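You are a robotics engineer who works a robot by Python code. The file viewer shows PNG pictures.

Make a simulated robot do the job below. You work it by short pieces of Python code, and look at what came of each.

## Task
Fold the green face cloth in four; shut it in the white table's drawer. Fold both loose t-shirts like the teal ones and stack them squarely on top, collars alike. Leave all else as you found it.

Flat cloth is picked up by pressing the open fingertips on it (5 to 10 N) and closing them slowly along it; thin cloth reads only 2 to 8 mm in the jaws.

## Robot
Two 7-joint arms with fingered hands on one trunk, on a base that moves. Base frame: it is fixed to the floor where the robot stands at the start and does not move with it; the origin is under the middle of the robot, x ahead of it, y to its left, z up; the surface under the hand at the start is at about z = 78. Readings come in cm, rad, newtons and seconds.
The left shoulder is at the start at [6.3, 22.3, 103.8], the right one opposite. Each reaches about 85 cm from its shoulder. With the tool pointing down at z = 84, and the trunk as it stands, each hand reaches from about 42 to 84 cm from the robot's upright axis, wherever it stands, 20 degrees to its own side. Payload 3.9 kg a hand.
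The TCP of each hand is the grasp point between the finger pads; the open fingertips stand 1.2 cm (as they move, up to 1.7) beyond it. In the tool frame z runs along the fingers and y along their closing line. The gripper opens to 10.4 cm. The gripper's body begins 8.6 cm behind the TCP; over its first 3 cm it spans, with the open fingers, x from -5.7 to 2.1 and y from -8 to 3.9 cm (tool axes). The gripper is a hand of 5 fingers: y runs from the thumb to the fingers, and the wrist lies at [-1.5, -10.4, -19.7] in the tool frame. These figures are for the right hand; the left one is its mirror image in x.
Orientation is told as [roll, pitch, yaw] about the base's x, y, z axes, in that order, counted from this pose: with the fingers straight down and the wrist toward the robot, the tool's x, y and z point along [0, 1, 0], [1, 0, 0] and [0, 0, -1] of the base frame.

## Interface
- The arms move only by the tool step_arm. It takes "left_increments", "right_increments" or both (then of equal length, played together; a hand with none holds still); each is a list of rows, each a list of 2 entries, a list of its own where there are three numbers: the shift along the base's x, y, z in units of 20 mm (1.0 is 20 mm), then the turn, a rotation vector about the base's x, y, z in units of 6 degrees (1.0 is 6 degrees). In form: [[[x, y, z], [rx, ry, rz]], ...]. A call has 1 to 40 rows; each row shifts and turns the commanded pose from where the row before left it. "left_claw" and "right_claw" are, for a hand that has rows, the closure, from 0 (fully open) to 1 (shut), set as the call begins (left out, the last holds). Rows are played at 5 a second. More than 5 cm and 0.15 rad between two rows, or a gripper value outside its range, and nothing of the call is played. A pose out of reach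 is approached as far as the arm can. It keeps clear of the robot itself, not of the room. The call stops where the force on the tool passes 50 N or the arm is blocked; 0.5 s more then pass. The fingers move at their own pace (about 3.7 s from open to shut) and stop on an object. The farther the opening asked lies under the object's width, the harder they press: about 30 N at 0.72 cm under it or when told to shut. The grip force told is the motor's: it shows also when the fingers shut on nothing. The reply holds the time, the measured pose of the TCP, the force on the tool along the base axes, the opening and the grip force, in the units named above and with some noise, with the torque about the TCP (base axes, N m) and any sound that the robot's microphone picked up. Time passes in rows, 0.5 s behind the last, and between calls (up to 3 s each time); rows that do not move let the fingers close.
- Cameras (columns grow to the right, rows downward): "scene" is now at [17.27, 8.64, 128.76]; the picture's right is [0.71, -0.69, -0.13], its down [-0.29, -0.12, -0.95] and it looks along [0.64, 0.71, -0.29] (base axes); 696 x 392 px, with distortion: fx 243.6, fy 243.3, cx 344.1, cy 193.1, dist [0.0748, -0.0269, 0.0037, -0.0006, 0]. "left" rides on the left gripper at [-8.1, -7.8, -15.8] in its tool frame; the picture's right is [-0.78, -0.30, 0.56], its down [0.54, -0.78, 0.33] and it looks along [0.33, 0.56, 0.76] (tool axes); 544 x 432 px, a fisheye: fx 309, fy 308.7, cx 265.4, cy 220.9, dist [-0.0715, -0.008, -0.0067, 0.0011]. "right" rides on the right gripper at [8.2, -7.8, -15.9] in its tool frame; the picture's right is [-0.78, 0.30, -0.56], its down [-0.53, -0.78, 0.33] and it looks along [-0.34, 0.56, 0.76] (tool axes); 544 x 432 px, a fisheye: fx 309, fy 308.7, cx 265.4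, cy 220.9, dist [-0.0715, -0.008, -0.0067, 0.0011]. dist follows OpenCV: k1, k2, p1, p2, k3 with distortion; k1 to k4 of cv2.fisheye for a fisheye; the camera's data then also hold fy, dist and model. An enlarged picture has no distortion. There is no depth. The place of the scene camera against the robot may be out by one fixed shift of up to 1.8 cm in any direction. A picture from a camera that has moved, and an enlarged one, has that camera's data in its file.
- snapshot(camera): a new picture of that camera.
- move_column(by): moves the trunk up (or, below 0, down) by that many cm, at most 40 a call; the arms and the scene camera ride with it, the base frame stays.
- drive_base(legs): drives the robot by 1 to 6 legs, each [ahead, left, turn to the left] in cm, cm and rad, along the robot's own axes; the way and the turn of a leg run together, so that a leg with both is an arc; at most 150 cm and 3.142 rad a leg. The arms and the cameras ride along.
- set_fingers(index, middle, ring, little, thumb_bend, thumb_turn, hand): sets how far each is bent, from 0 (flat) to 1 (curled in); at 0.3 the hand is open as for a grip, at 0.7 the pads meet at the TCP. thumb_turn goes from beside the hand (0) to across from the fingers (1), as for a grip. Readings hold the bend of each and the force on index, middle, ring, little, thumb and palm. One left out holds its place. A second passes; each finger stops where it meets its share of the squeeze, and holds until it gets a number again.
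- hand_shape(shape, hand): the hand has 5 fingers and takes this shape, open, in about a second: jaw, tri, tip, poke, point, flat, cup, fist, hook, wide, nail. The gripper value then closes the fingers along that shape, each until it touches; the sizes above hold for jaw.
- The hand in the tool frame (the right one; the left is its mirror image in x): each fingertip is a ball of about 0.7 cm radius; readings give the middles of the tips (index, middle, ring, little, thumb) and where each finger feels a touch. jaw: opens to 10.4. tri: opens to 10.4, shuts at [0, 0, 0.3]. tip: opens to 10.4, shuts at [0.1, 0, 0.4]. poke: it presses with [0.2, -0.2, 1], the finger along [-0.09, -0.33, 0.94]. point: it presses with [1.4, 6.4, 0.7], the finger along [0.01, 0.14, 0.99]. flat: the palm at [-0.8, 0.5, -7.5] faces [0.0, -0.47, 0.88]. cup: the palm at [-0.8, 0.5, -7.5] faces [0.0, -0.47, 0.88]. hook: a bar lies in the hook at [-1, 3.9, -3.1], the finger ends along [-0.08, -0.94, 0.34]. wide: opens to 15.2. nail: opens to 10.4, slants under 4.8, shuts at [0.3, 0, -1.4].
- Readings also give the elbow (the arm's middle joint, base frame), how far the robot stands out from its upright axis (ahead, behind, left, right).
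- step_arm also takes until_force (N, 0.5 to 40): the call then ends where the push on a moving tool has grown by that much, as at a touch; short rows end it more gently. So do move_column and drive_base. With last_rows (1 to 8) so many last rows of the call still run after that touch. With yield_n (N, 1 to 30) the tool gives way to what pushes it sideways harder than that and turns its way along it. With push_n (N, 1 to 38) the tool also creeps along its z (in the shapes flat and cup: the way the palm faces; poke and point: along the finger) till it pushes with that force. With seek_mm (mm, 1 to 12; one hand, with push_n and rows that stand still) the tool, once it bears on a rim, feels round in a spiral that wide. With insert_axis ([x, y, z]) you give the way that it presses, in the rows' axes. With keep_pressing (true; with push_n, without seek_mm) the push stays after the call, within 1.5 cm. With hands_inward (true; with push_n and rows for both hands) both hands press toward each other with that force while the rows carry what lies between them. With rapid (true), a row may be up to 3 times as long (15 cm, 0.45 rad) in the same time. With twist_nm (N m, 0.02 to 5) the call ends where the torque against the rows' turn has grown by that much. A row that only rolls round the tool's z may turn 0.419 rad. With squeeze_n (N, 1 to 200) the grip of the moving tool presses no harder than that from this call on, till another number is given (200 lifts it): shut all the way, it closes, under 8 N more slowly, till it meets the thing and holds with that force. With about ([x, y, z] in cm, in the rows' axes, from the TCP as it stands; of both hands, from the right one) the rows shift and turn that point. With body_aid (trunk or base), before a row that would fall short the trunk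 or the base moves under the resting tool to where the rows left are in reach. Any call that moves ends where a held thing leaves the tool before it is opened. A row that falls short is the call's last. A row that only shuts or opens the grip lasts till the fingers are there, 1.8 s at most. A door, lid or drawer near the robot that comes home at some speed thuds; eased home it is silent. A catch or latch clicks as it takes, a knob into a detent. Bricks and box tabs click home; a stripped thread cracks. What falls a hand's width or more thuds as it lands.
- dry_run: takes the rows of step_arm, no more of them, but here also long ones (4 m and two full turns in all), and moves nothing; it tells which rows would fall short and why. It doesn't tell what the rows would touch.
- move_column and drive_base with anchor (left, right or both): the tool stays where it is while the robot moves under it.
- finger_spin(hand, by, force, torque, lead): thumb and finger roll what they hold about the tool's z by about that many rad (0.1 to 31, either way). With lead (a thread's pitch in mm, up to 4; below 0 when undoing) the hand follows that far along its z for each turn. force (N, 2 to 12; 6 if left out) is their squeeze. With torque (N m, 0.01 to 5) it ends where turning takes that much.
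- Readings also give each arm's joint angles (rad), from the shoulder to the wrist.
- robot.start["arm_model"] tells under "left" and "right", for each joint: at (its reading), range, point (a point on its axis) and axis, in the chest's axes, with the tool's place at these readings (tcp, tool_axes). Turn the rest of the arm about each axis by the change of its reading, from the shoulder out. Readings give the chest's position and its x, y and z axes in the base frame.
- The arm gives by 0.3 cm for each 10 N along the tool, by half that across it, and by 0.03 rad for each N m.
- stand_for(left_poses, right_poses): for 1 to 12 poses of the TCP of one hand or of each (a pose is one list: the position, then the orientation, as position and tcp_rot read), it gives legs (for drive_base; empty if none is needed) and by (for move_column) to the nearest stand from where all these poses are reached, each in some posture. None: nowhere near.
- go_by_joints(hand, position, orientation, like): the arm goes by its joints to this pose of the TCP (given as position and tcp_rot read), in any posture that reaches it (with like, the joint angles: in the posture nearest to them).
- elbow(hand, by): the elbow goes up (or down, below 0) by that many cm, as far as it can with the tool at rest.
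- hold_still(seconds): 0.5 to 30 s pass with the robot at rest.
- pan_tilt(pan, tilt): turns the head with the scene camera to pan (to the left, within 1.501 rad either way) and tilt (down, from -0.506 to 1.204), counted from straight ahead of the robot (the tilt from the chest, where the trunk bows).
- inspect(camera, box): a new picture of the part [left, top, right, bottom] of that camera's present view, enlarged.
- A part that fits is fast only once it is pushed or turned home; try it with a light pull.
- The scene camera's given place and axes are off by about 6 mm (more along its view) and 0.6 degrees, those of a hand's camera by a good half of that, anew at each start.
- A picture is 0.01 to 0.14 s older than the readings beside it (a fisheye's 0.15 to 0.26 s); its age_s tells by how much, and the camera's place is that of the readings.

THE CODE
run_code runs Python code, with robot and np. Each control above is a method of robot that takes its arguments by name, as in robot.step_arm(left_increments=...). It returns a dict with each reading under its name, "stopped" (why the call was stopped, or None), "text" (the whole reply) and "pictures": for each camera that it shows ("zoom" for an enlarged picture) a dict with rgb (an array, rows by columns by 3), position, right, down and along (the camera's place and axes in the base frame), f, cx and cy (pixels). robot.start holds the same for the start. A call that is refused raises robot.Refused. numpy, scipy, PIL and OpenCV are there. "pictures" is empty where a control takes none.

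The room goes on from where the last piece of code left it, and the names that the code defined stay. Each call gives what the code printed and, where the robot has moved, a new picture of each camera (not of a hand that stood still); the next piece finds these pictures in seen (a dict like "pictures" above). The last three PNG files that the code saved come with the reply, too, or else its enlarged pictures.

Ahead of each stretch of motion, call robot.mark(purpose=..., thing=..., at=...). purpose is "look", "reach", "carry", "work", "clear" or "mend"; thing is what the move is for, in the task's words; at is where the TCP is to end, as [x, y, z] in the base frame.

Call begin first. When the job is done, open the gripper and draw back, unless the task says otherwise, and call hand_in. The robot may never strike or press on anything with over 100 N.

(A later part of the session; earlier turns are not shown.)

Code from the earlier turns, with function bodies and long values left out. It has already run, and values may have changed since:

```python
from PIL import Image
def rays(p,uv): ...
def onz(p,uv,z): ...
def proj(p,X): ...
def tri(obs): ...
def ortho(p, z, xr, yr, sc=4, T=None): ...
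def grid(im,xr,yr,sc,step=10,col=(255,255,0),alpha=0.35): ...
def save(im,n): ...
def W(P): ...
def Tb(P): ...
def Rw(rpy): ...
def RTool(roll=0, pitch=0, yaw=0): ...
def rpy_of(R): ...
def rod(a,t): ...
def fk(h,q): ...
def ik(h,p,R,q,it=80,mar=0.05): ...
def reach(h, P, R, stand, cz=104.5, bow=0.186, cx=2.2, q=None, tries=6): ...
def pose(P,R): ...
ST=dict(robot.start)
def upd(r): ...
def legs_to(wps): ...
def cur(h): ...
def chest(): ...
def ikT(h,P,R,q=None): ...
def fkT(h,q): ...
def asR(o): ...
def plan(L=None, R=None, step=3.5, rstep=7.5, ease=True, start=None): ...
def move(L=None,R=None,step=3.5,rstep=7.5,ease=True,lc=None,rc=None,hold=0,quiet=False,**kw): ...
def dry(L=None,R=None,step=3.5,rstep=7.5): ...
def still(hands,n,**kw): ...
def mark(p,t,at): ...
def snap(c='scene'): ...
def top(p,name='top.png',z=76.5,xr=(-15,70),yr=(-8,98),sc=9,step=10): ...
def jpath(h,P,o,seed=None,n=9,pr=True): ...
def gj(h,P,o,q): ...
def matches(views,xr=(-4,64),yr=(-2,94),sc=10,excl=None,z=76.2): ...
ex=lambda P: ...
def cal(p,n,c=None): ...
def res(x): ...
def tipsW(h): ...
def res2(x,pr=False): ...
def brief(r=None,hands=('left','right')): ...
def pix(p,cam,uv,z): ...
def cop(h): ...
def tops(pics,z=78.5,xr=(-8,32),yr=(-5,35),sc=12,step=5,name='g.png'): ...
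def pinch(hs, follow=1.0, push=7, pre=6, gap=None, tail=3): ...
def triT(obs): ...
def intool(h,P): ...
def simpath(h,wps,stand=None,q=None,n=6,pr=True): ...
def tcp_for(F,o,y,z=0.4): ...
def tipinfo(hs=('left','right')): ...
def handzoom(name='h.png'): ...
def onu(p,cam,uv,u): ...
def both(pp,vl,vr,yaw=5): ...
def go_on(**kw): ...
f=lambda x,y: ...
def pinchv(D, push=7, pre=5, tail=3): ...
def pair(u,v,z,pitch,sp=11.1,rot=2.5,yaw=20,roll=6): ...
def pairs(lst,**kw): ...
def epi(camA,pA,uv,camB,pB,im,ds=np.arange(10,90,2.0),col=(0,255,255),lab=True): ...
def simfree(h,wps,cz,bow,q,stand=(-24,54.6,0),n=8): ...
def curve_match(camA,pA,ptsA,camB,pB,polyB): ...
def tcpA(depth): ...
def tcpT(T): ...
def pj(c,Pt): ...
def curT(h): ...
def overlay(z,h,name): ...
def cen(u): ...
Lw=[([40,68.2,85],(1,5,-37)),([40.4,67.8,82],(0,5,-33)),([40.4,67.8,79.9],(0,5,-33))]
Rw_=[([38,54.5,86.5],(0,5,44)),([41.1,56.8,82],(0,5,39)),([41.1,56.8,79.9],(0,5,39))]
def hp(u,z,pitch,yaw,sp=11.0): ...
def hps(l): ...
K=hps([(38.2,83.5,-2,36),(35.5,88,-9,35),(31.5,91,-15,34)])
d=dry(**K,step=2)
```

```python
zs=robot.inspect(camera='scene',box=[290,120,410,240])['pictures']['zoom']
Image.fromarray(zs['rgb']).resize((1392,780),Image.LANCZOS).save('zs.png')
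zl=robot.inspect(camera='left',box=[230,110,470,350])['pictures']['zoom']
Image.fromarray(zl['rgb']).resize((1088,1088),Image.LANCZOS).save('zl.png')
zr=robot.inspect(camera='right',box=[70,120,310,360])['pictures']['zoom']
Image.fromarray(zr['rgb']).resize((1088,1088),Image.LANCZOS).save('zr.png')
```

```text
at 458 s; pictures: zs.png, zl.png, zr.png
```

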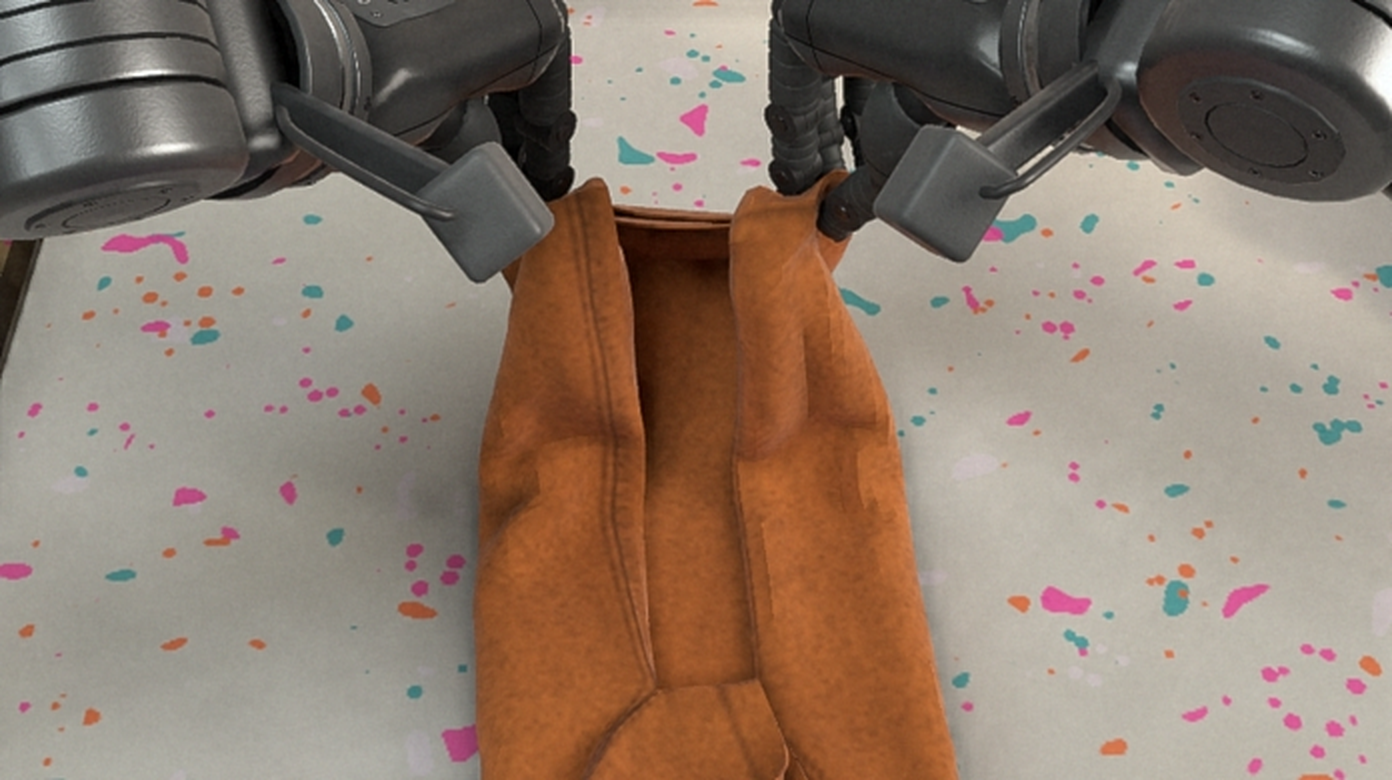

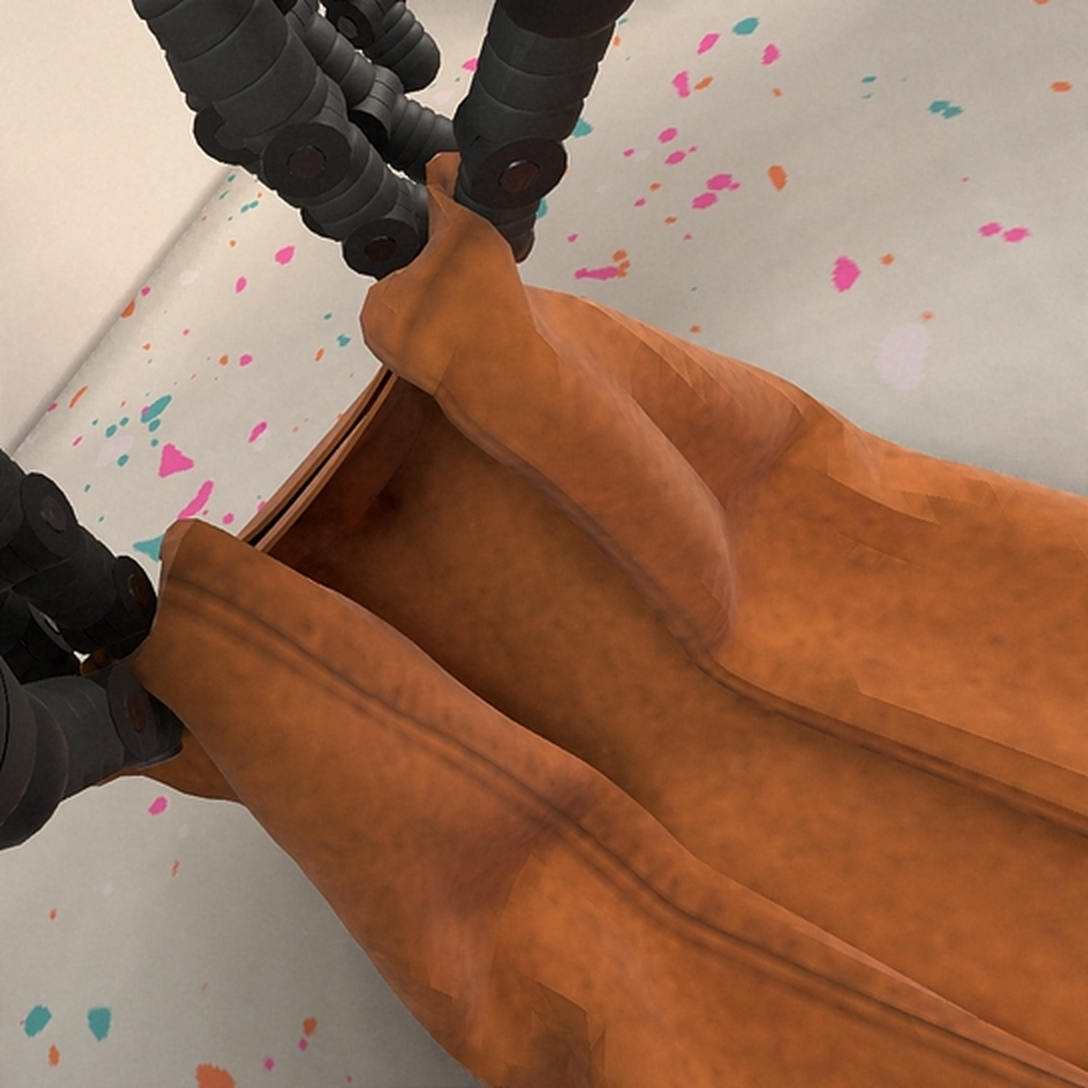

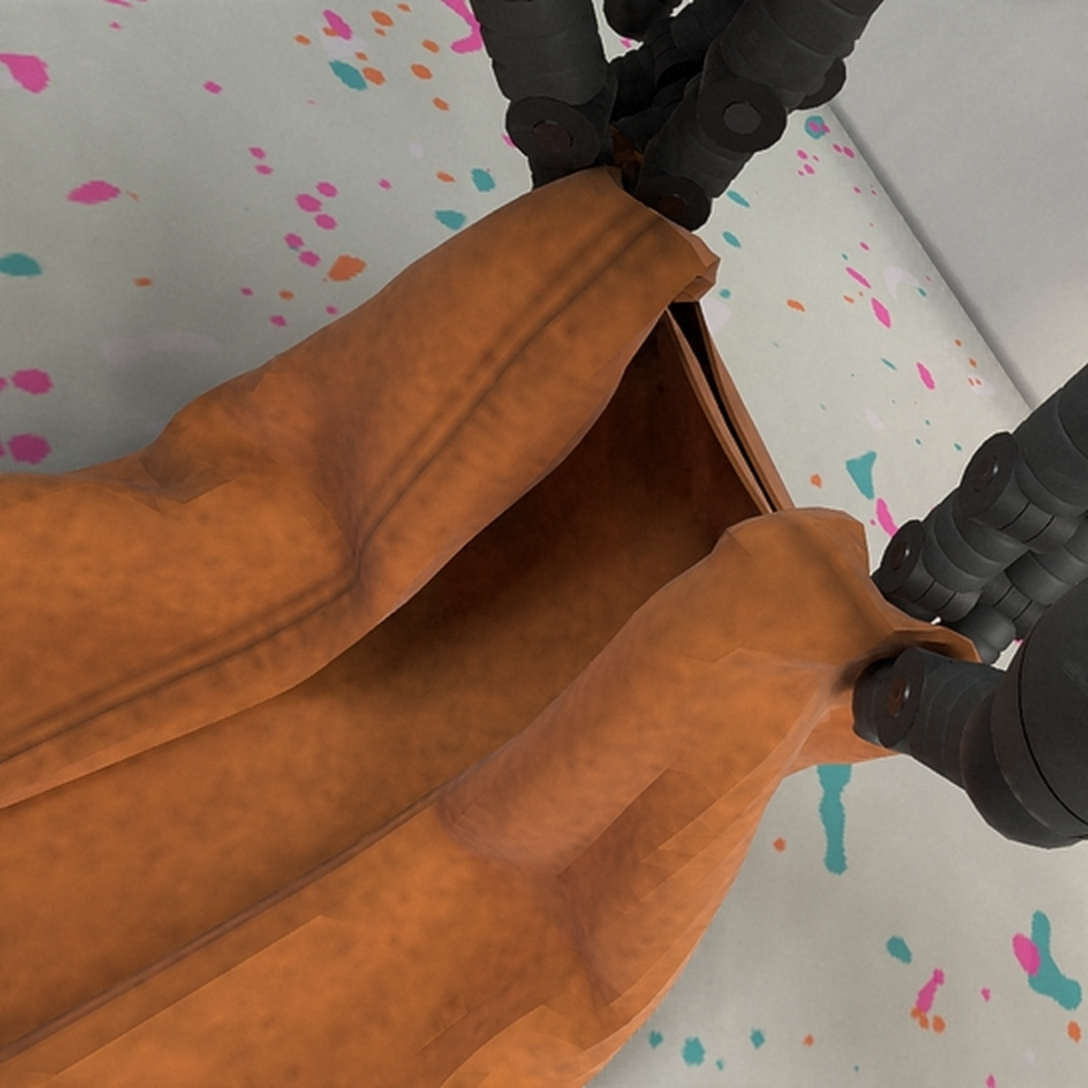

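```python
mark('work','orange t-shirt half fold',[5,60.7,83])
x_,y_,a_=ST['robot x, y, heading']
r=upd(robot.drive_base(legs=legs_to([(-40,61.75,-0.4)]))); brief(r); tipinfo()
K=hps([(9.5,88,-27,32),(5.6,83.8,-35,30)])
d=dry(**K,step=1.8,rstep=4)
ps=snap('scene')
```

```text
L [15.56 66.78 90.57] [ -0. -15. -31.] F [ 0.3  0.  -0.2] gap 0.0 grip 30.6 ff [0.1, 0.1, 0.0, 0.0, 0.0, 0.0] q [ 1.5   0.69 -1.57  1.86  0.76 -0.85  0.93]
R [16.21 55.68 90.6 ] [ -0. -15.  37.] F [0.  0.6 0. ] gap 0.0 grip 29.8 ff [0.0, 0.0, 0.0, 0.1, 0.1, 0.0] q [ 1.25  0.66 -1.23  1.79  0.88 -0.9   0.52]
   base [-40.18  61.59] -0.6 chest 113.17 0.079 t 459.8
left tips [[-0.72, 0.74, 0.4], [1.25, 0.25, 0.41], [0.01, -0.69, 0.46]] thumb-idx/mid [1.61 1.56]
right tips [[0.6, 0.23, 0.47], [-1.26, 0.4, 0.63], [-0.21, -1.1, 0.27]] thumb-idx/mid [1.57 1.87]
9 rows: every row is in reach
left fingertips at the last pose, as now bent (base frame): [[85.4, 92.2, 83.8], [85.4, 94.3, 83.6], [85.4, 95.7, 83.8], [85.3, 97.4, 84.9], [84.4, 93.2, 83.2]]
right fingertips at the last pose, as now bent (base frame): [[87.4, 83.2, 83.6], [89.0, 82.1, 83.5], [89.5, 80.5, 83.7], [90.2, 79.1, 84.9], [87.2, 81.8, 82.9]]
at 460 s; pictures: scene, right, left
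```

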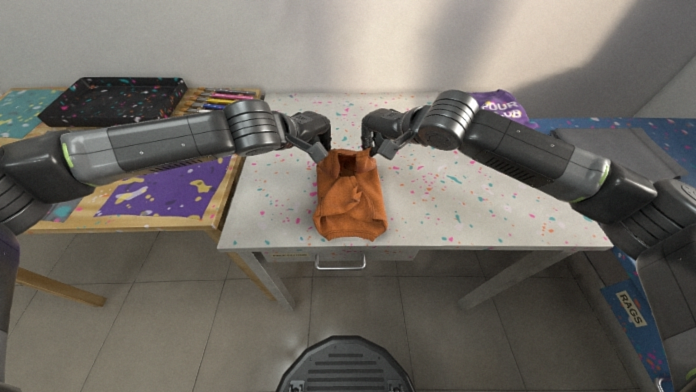

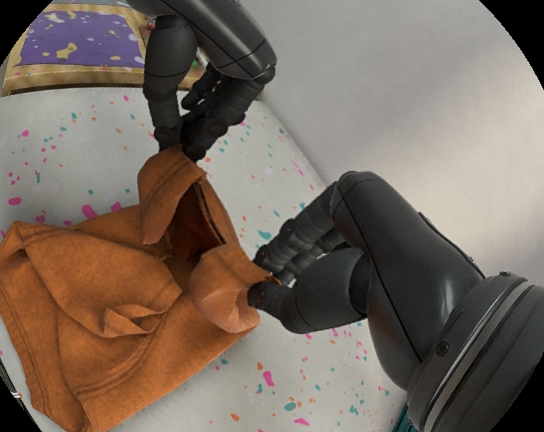

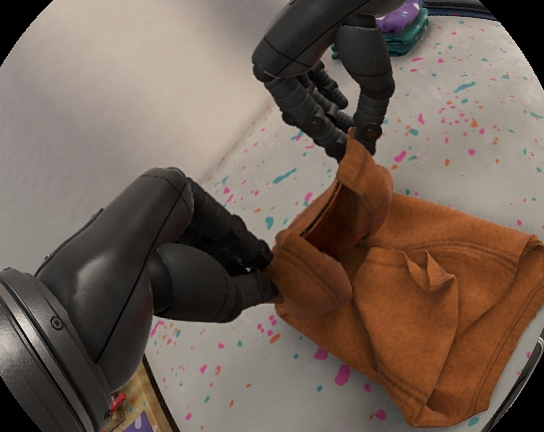

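```python
r=move(**K,step=1.8,rstep=4); tipinfo(); zl,zr=handzoom()
ps=snap('scene'); pl=snap('left'); pr=snap('right')
zs=robot.inspect(camera='scene',box=[280,160,420,260])['pictures']['zoom']
Image.fromarray(zs['rgb']).resize((1392,780),Image.LANCZOS).save('zs.png')
tops([('scene',zs),('left',pl),('right',pr)],z=80.0,xr=(-8,30),yr=(46,76),sc=15,step=5)
```

```text
L [ 5.34 66.18 83.8 ] [  0. -35. -27.] F [ 0.3 -0.2  0.1] gap 0.0 grip 29.7 ff [0.0, 0.0, 0.0, 0.0, 0.0, 0.0] q [ 0.94  0.81 -1.51  2.21 -0.33 -0.96  1.43]
R [ 5.93 55.15 83.76] [  0. -35.  33.] F [ 0.1  1.2 -0.1] gap 0.0 grip 30.1 ff [0.0, 0.0, 0.0, 0.1, 0.1, 0.1] q [ 0.6   0.81 -1.06  2.17 -0.07 -0.67  0.99]
   base [-40.18  61.59] -0.6 chest 113.16 0.077 t 462.9
left tips [[-0.72, 0.74, 0.4], [1.25, 0.25, 0.41], [0.0, -0.48, 0.34]] thumb-idx/mid [1.42 1.45]
right tips [[0.62, 0.35, 0.4], [-1.26, 0.4, 0.63], [-0.18, -0.95, 0.31]] thumb-idx/mid [1.53 1.76]
at 463 s; pictures: scene, right, left, h.png, zs.png, g.png
```

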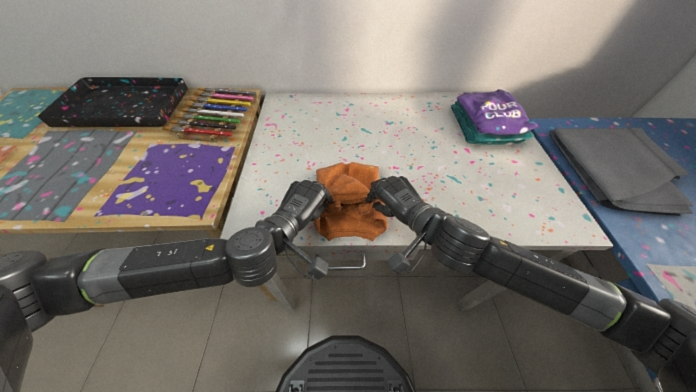

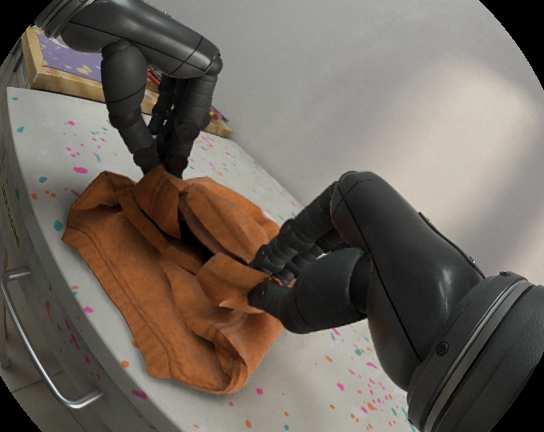

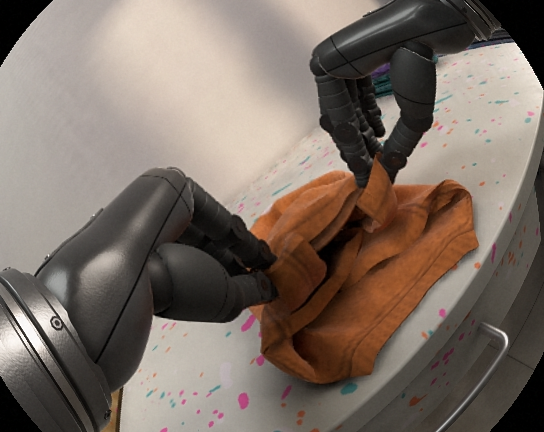

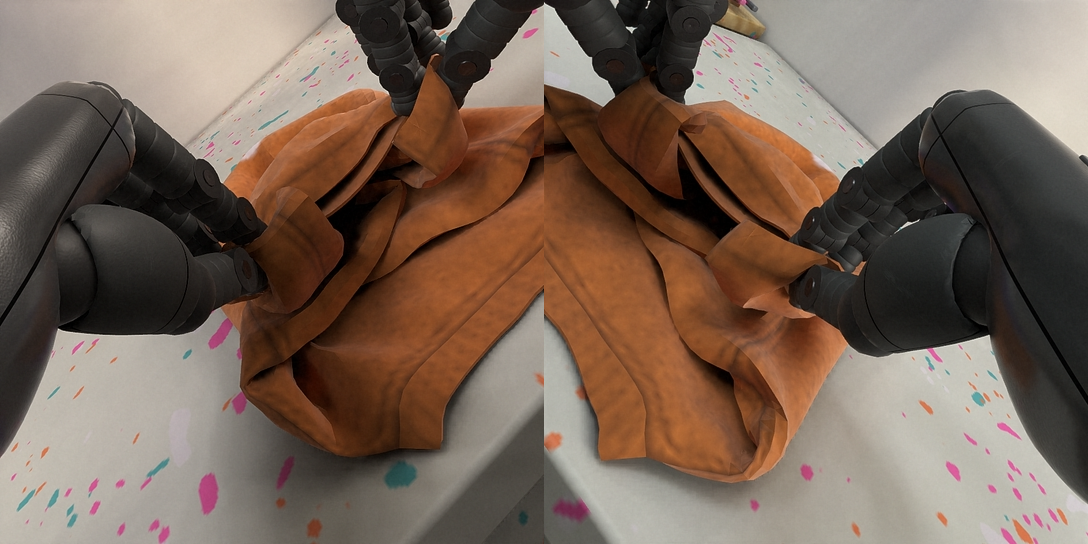

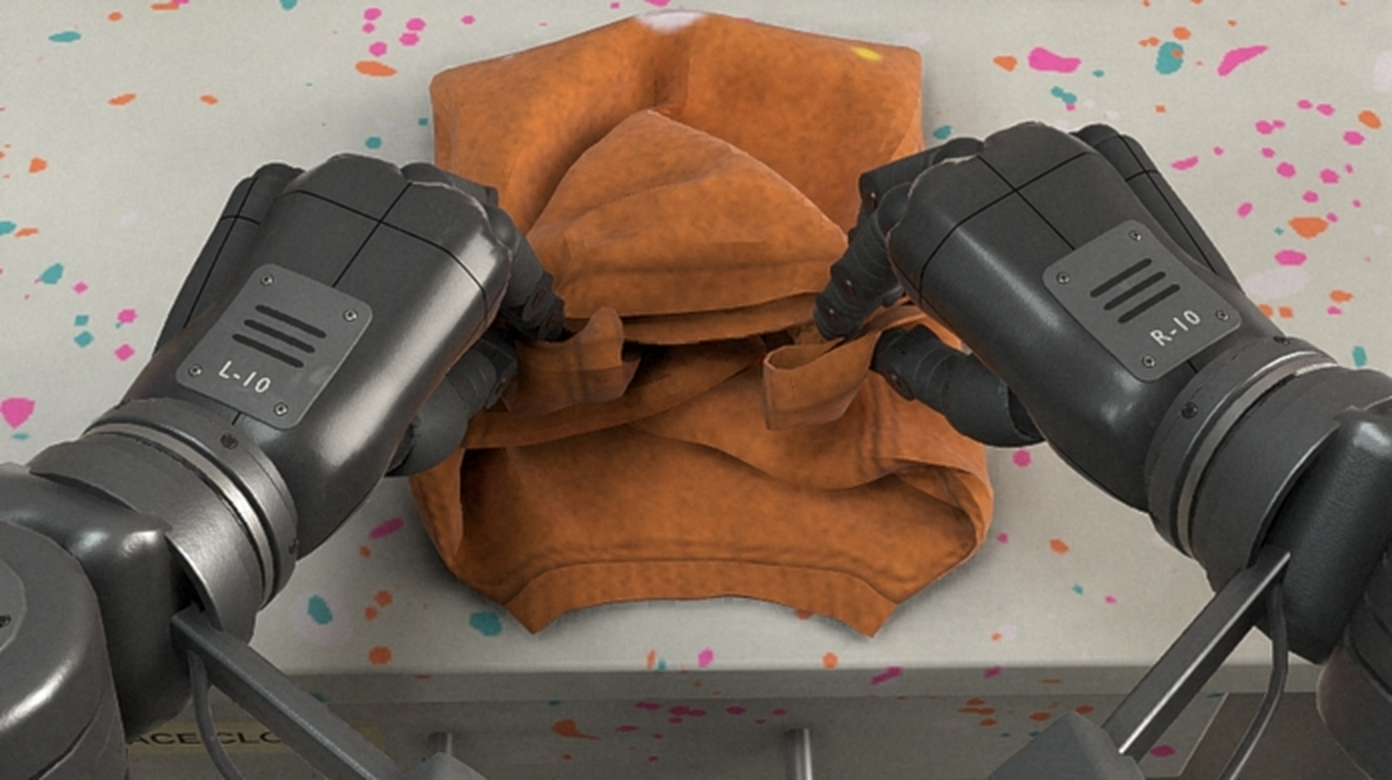

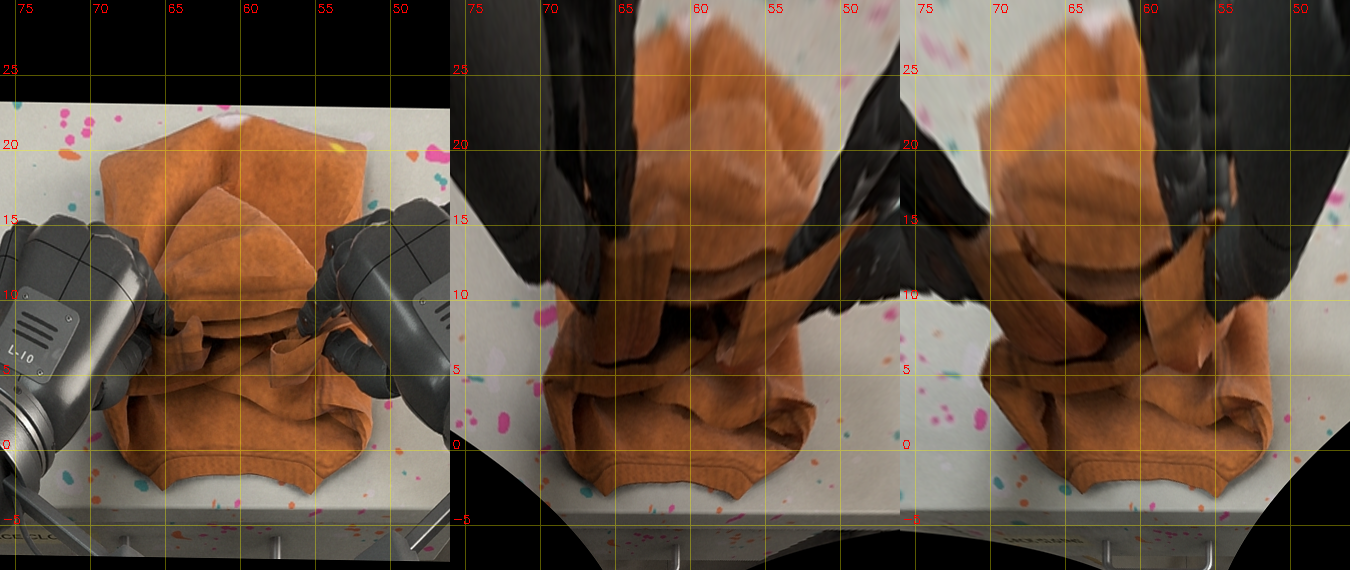

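```python
K=hps([(1.8,84.2,-40,30,13.5)])
d=dry(**K,step=1.0,rstep=4)
if 'every row' in d['text']:
    mark('work','orange t-shirt half fold',[1.8,60.5,84])
    r=move(**K,step=1.0,rstep=4); tipinfo(); zl,zr=handzoom()
    ps=snap('scene'); pl=snap('left'); pr=snap('right')
    zs=robot.inspect(camera='scene',box=[280,160,420,260])['pictures']['zoom']
    Image.fromarray(zs['rgb']).resize((1392,780),Image.LANCZOS).save('zs.png')
    tops([('scene',zs)],z=80.0,xr=(-8,30),yr=(46,76),sc=15,step=5)
```

```text
6 rows: every row is in reach
left fingertips at the last pose, as now bent (base frame): [[81.3, 92.5, 84.3], [81.4, 94.5, 84.1], [81.4, 96.0, 84.2], [81.2, 97.7, 85.3], [80.6, 93.4, 83.6]]
right fingertips at the last pose, as now bent (base frame): [[84.0, 81.1, 84.1], [85.5, 79.9, 84.0], [86.0, 78.3, 84.2], [86.7, 76.9, 85.3], [83.8, 79.8, 83.4]]
L [ 1.39 67.28 84.27] [  0. -40. -27.] F [ 0.6 -0.4 -0.3] gap 0.0 grip 29.6 ff [0.1, 0.0, 0.0, 0.1, 0.0, 0.0] q [ 0.82  0.88 -1.53  2.31 -0.57 -0.99  1.51]
R [ 2.03 53.79 84.3 ] [ -0. -40.  33.] F [-0.1  1.6 -0.2] gap 0.0 grip 29.7 ff [0.0, 0.0, 0.1, 0.1, 0.0, 0.1] q [ 0.37  0.88 -0.95  2.27 -0.31 -0.59  1.08]
   base [-40.18  61.59] -0.6 chest 113.23 0.075 t 464.4
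left tips [[-0.72, 0.74, 0.4], [1.25, 0.25, 0.41], [0.0, -0.48, 0.34]] thumb-idx/mid [1.42 1.45]
right tips [[0.62, 0.35, 0.4], [-1.26, 0.4, 0.63], [-0.18, -0.95, 0.31]] thumb-idx/mid [1.53 1.76]
at 465 s; pictures: scene, right, left, h.png, zs.png, g.png
```

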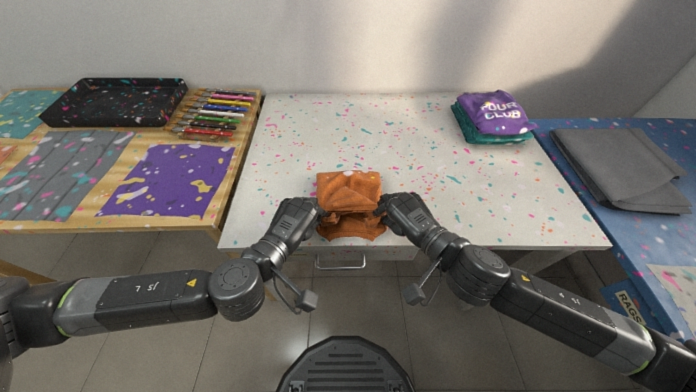

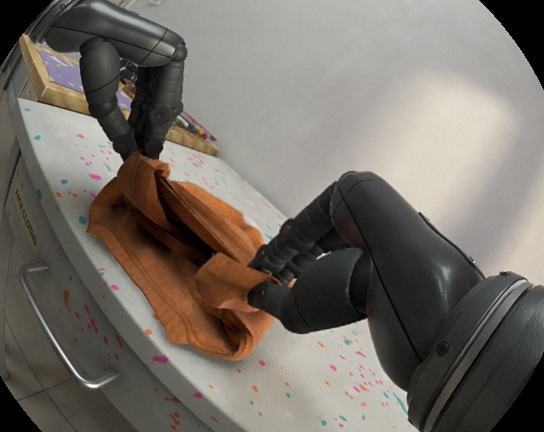

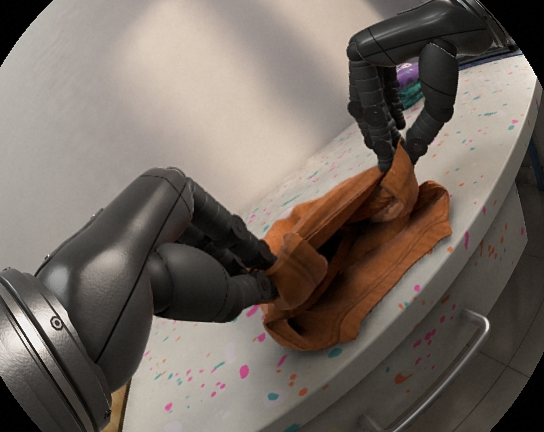

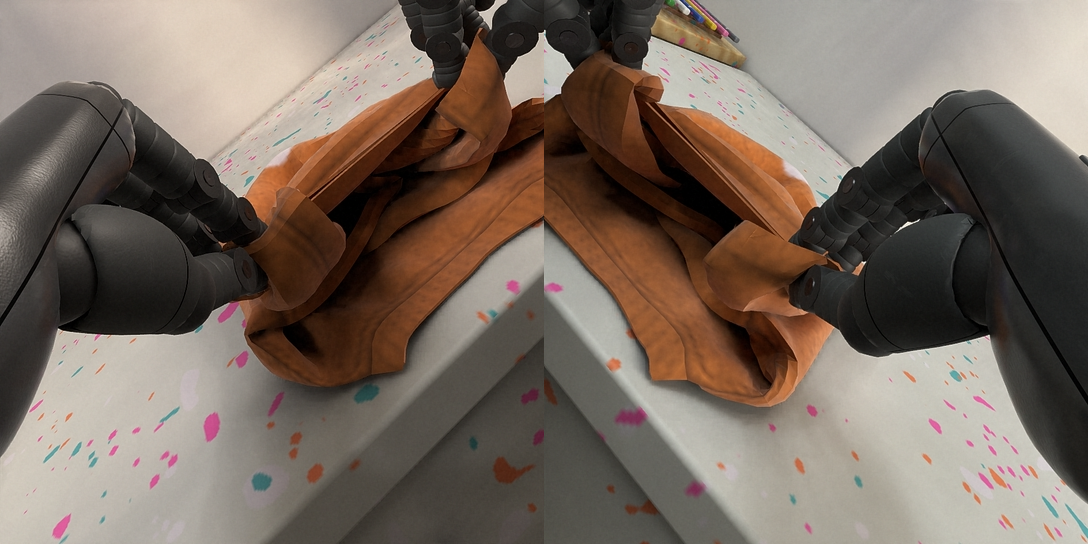

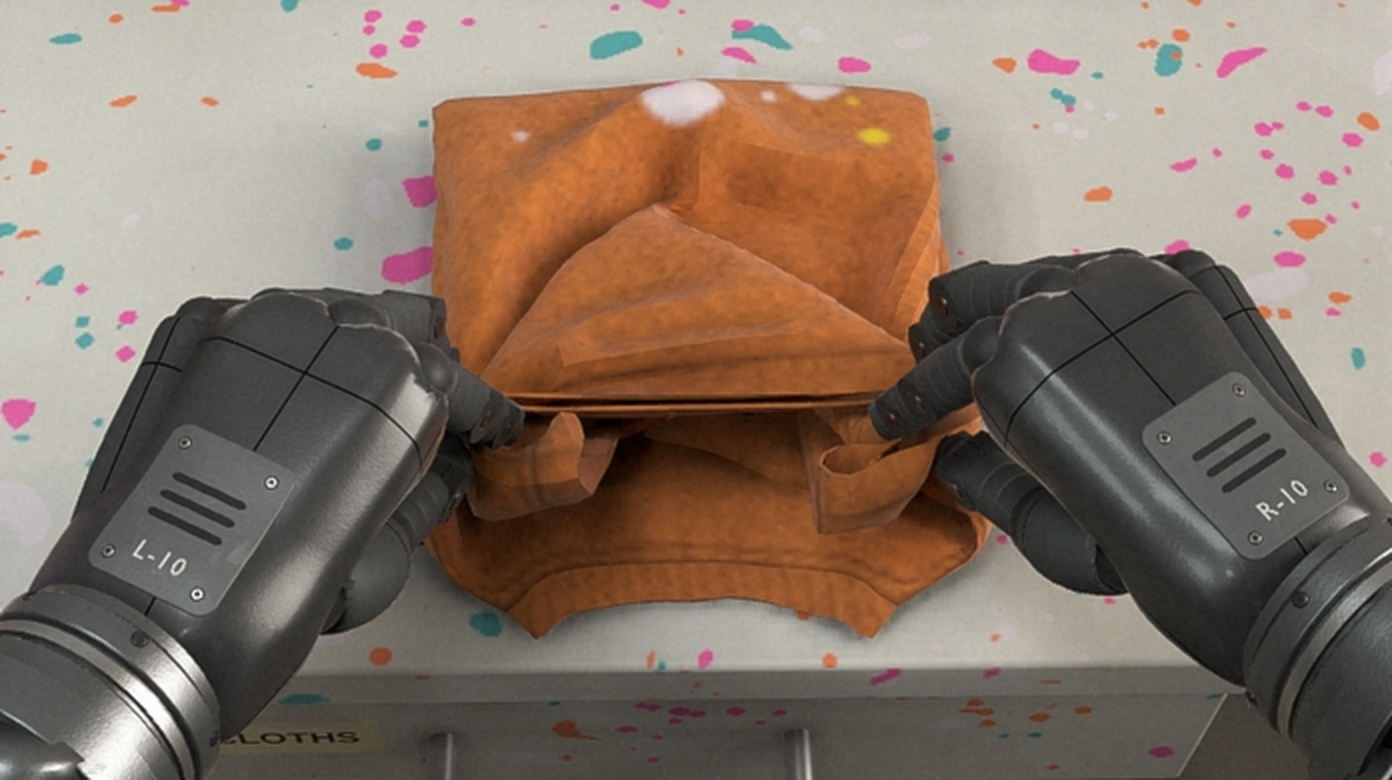

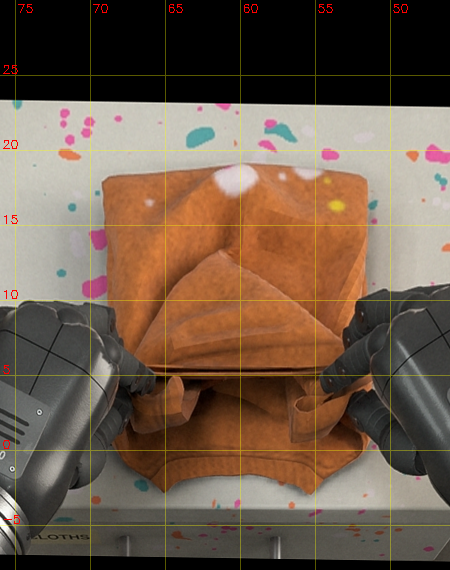

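```python
K=hps([(4.5,89.5,-38,31,13.5),(11.5,95,-30,32,13.5),(20,96.8,-22,33,13.5),(22,95.3,-22,33,13.5)])
d=dry(**K,step=2.2,rstep=4)
K2=hps([(15,94.5,-38,31,13.5),(8.5,90.5,-52,29,13.5),(5,85,-60,28,13.3)])
d2=dry(L=K['L']+K2['L'],R=K['R']+K2['R'],step=2.2,rstep=4)
if 'every row' in d['text']:
    mark('mend','orange t-shirt half fold',[22,61.5,95.3])
    r=move(**K,step=2.2,rstep=4); tipinfo(); zl,zr=handzoom()
    zs=robot.inspect(camera='scene',box=[270,110,430,260])['pictures']['zoom']
    Image.fromarray(zs['rgb']).resize((1392,780),Image.LANCZOS).save('zs.png')
```

```text
13 rows: every row is in reach
left fingertips at the last pose, as now bent (base frame): [[100.9, 97.6, 95.1], [101.1, 99.6, 95.0], [101.2, 101.1, 95.3], [101.5, 102.7, 96.5], [100.1, 98.6, 94.7]]
right fingertips at the last pose, as now bent (base frame): [[103.6, 86.2, 95.0], [105.1, 85.0, 94.8], [105.7, 83.5, 95.2], [106.7, 82.4, 96.4], [103.3, 84.7, 94.6]]
24 rows: every row is in reach
left fingertips at the last pose, as now bent (base frame): [[84.6, 93.2, 85.3], [84.7, 95.2, 84.9], [84.6, 96.7, 84.9], [84.0, 98.5, 85.7], [84.0, 94.1, 84.3]]
right fingertips at the last pose, as now bent (base frame): [[87.2, 82.0, 85.0], [88.7, 80.8, 85.0], [89.2, 79.1, 84.8], [89.5, 77.4, 85.7], [87.2, 80.9, 83.9]]
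L [21.8  68.19 95.24] [ -0. -22. -30.] F [ 0.5 -0.6 -0.4] gap 0.0 grip 29.9 ff [0.1, 0.0, 0.0, 0.1, 0.0, 0.0] q [ 1.55  0.69 -1.54  1.71  0.8  -0.7   0.83]
R [22.29 54.76 95.23] [  0. -22.  36.] F [-0.2  1.7 -0.2] gap 0.0 grip 29.9 ff [0.0, 0.0, 0.1, 0.0, 0.1, 0.0] q [ 1.33  0.63 -1.21  1.62  0.97 -0.77  0.41]
   base [-40.18  61.59] -0.6 chest 113.18 0.078 t 468.4
left tips [[-0.72, 0.74, 0.4], [1.25, 0.25, 0.41], [0.0, -0.48, 0.34]] thumb-idx/mid [1.42 1.45]
right tips [[0.62, 0.35, 0.4], [-1.26, 0.4, 0.63], [-0.24, -1.14, 0.24]] thumb-idx/mid [1.73 1.89]
at 468 s; pictures: scene, right, left, h.png, zs.png
```

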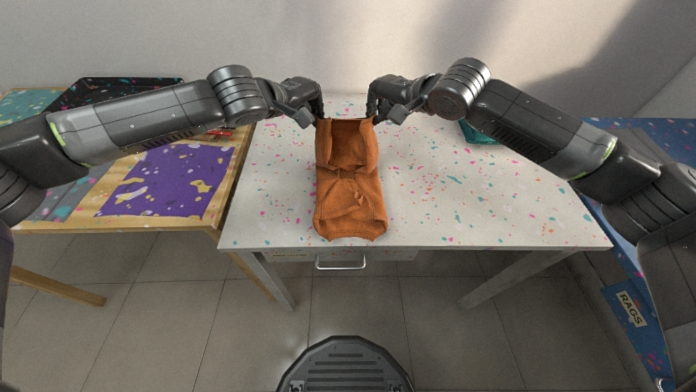

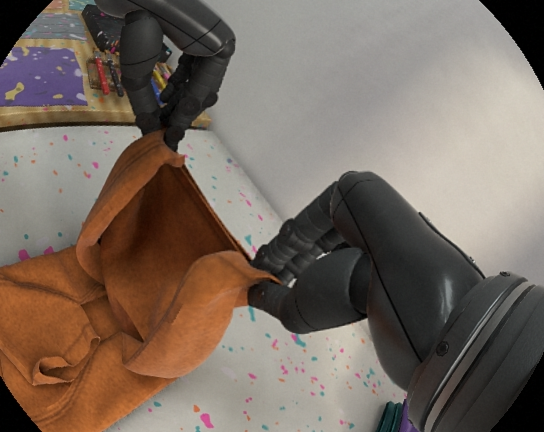

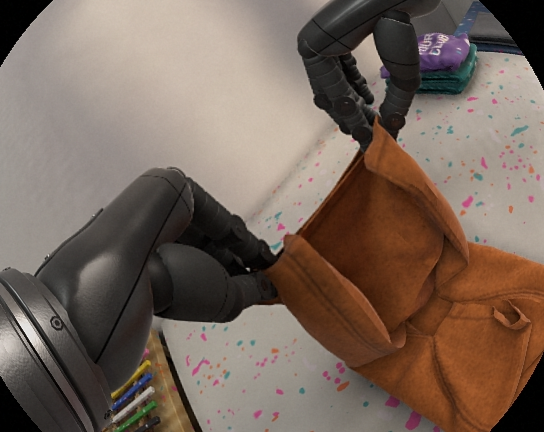

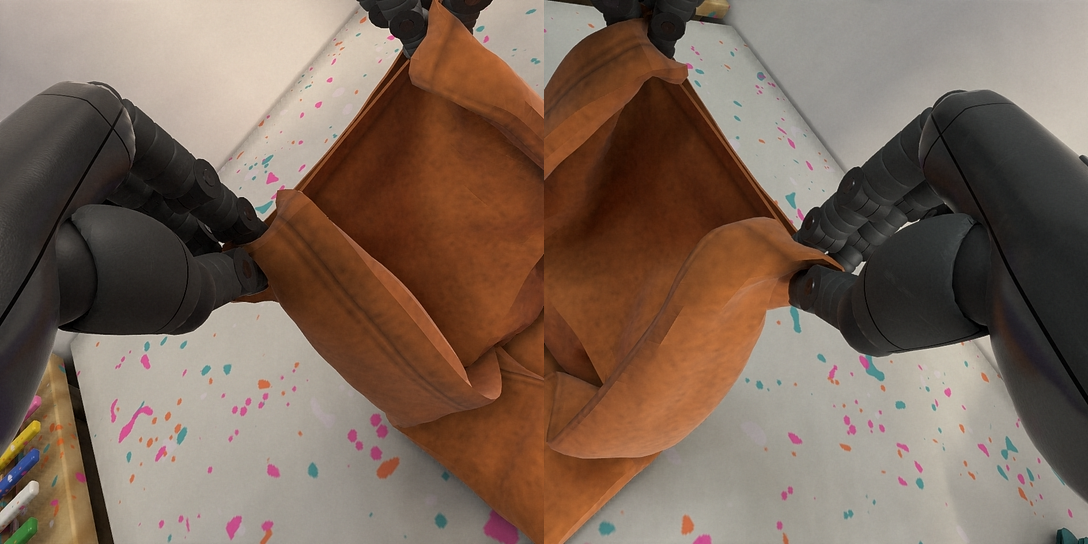

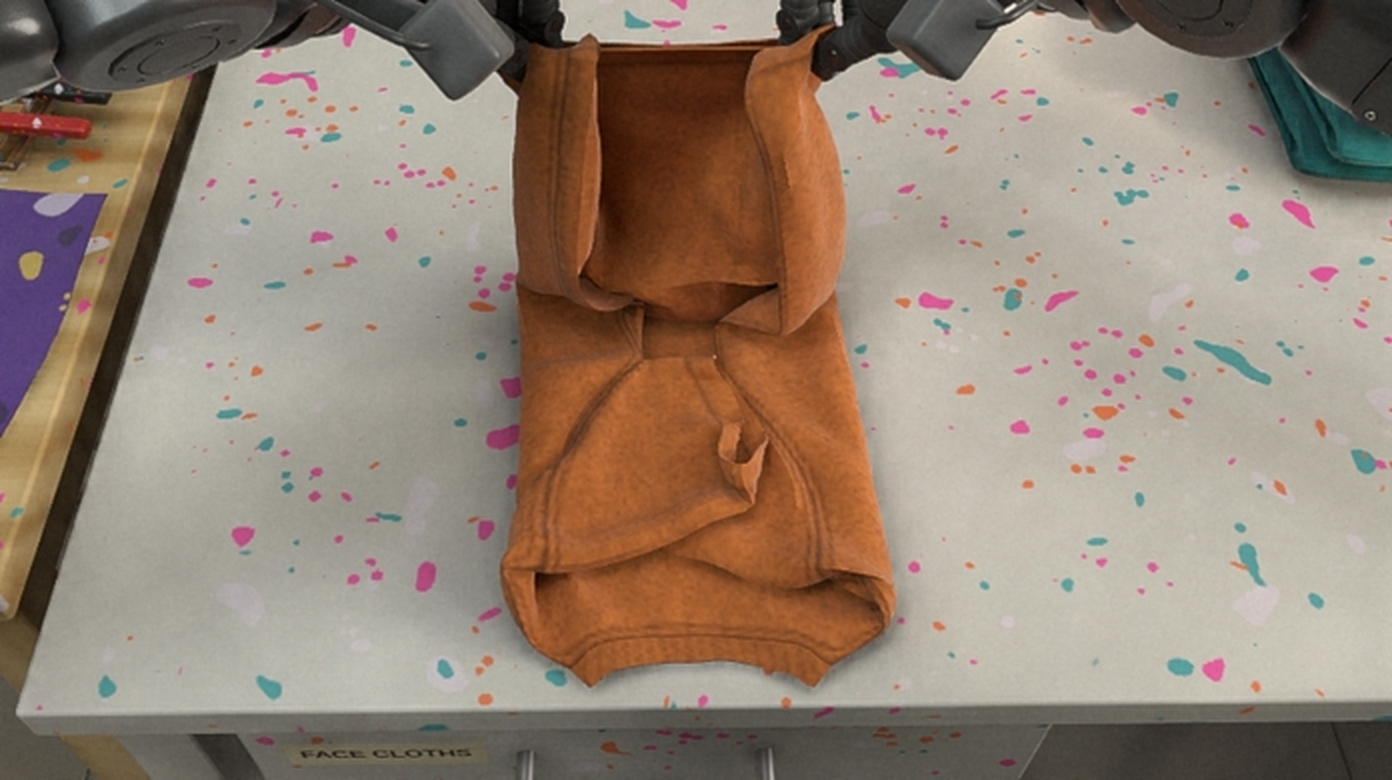

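```python
K2=hps([(19,96.2,-28,32,13.3),(14,95.2,-40,31,13.2),(8.5,91.3,-52,29,13.1),(5,85.5,-60,28,13.0)])
d=dry(**K2,step=1.8,rstep=4)
if 'every row' in d['text']:
    mark('work','orange t-shirt half fold',[5,60.7,85.5])
    r=move(**K2,step=1.8,rstep=4); tipinfo(); zl,zr=handzoom()
    zs=robot.inspect(camera='scene',box=[280,150,420,250])['pictures']['zoom']
    Image.fromarray(zs['rgb']).resize((1392,780),Image.LANCZOS).save('zs.png')
    tops([('scene',zs)],z=80.0,xr=(-8,30),yr=(46,76),sc=15,step=5)
```

```text
14 rows: every row is in reach
left fingertips at the last pose, as now bent (base frame): [[84.5, 93.1, 85.9], [84.6, 95.1, 85.5], [84.5, 96.5, 85.5], [83.9, 98.3, 86.3], [83.9, 93.9, 84.9]]
right fingertips at the last pose, as now bent (base frame): [[87.2, 82.1, 85.6], [88.6, 80.9, 85.6], [89.1, 79.3, 85.4], [89.5, 77.6, 86.3], [87.2, 81.0, 84.4]]
L [ 4.53 67.2  85.55] [ -0. -60. -25.] F [ 0.3 -0.3  0. ] gap 0.0 grip 30.2 ff [0.1, 0.0, 0.0, 0.0, 0.0, 0.1] q [ 0.57  0.81 -1.34  2.11 -1.19 -0.88  1.85]
R [ 5.29 54.17 85.58] [  0. -60.  31.] F [-0.4  1.9  0.1] gap 0.0 grip 29.7 ff [0.0, 0.1, 0.0, 0.0, 0.0, 0.0] q [-0.03  0.47 -0.46  2.06 -0.64 -0.06  1.01]
   base [-40.18  61.59] -0.6 chest 113.14 0.076 t 472.5
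left tips [[-0.72, 0.74, 0.4], [1.25, 0.25, 0.41], [0.0, -0.48, 0.34]] thumb-idx/mid [1.42 1.45]
right tips [[0.62, 0.35, 0.4], [-1.35, 0.58, 0.62], [-0.22, -1.04, 0.3]] thumb-idx/mid [1.63 2.  ]
at 473 s; pictures: scene, right, left, h.png, zs.png, g.png
```

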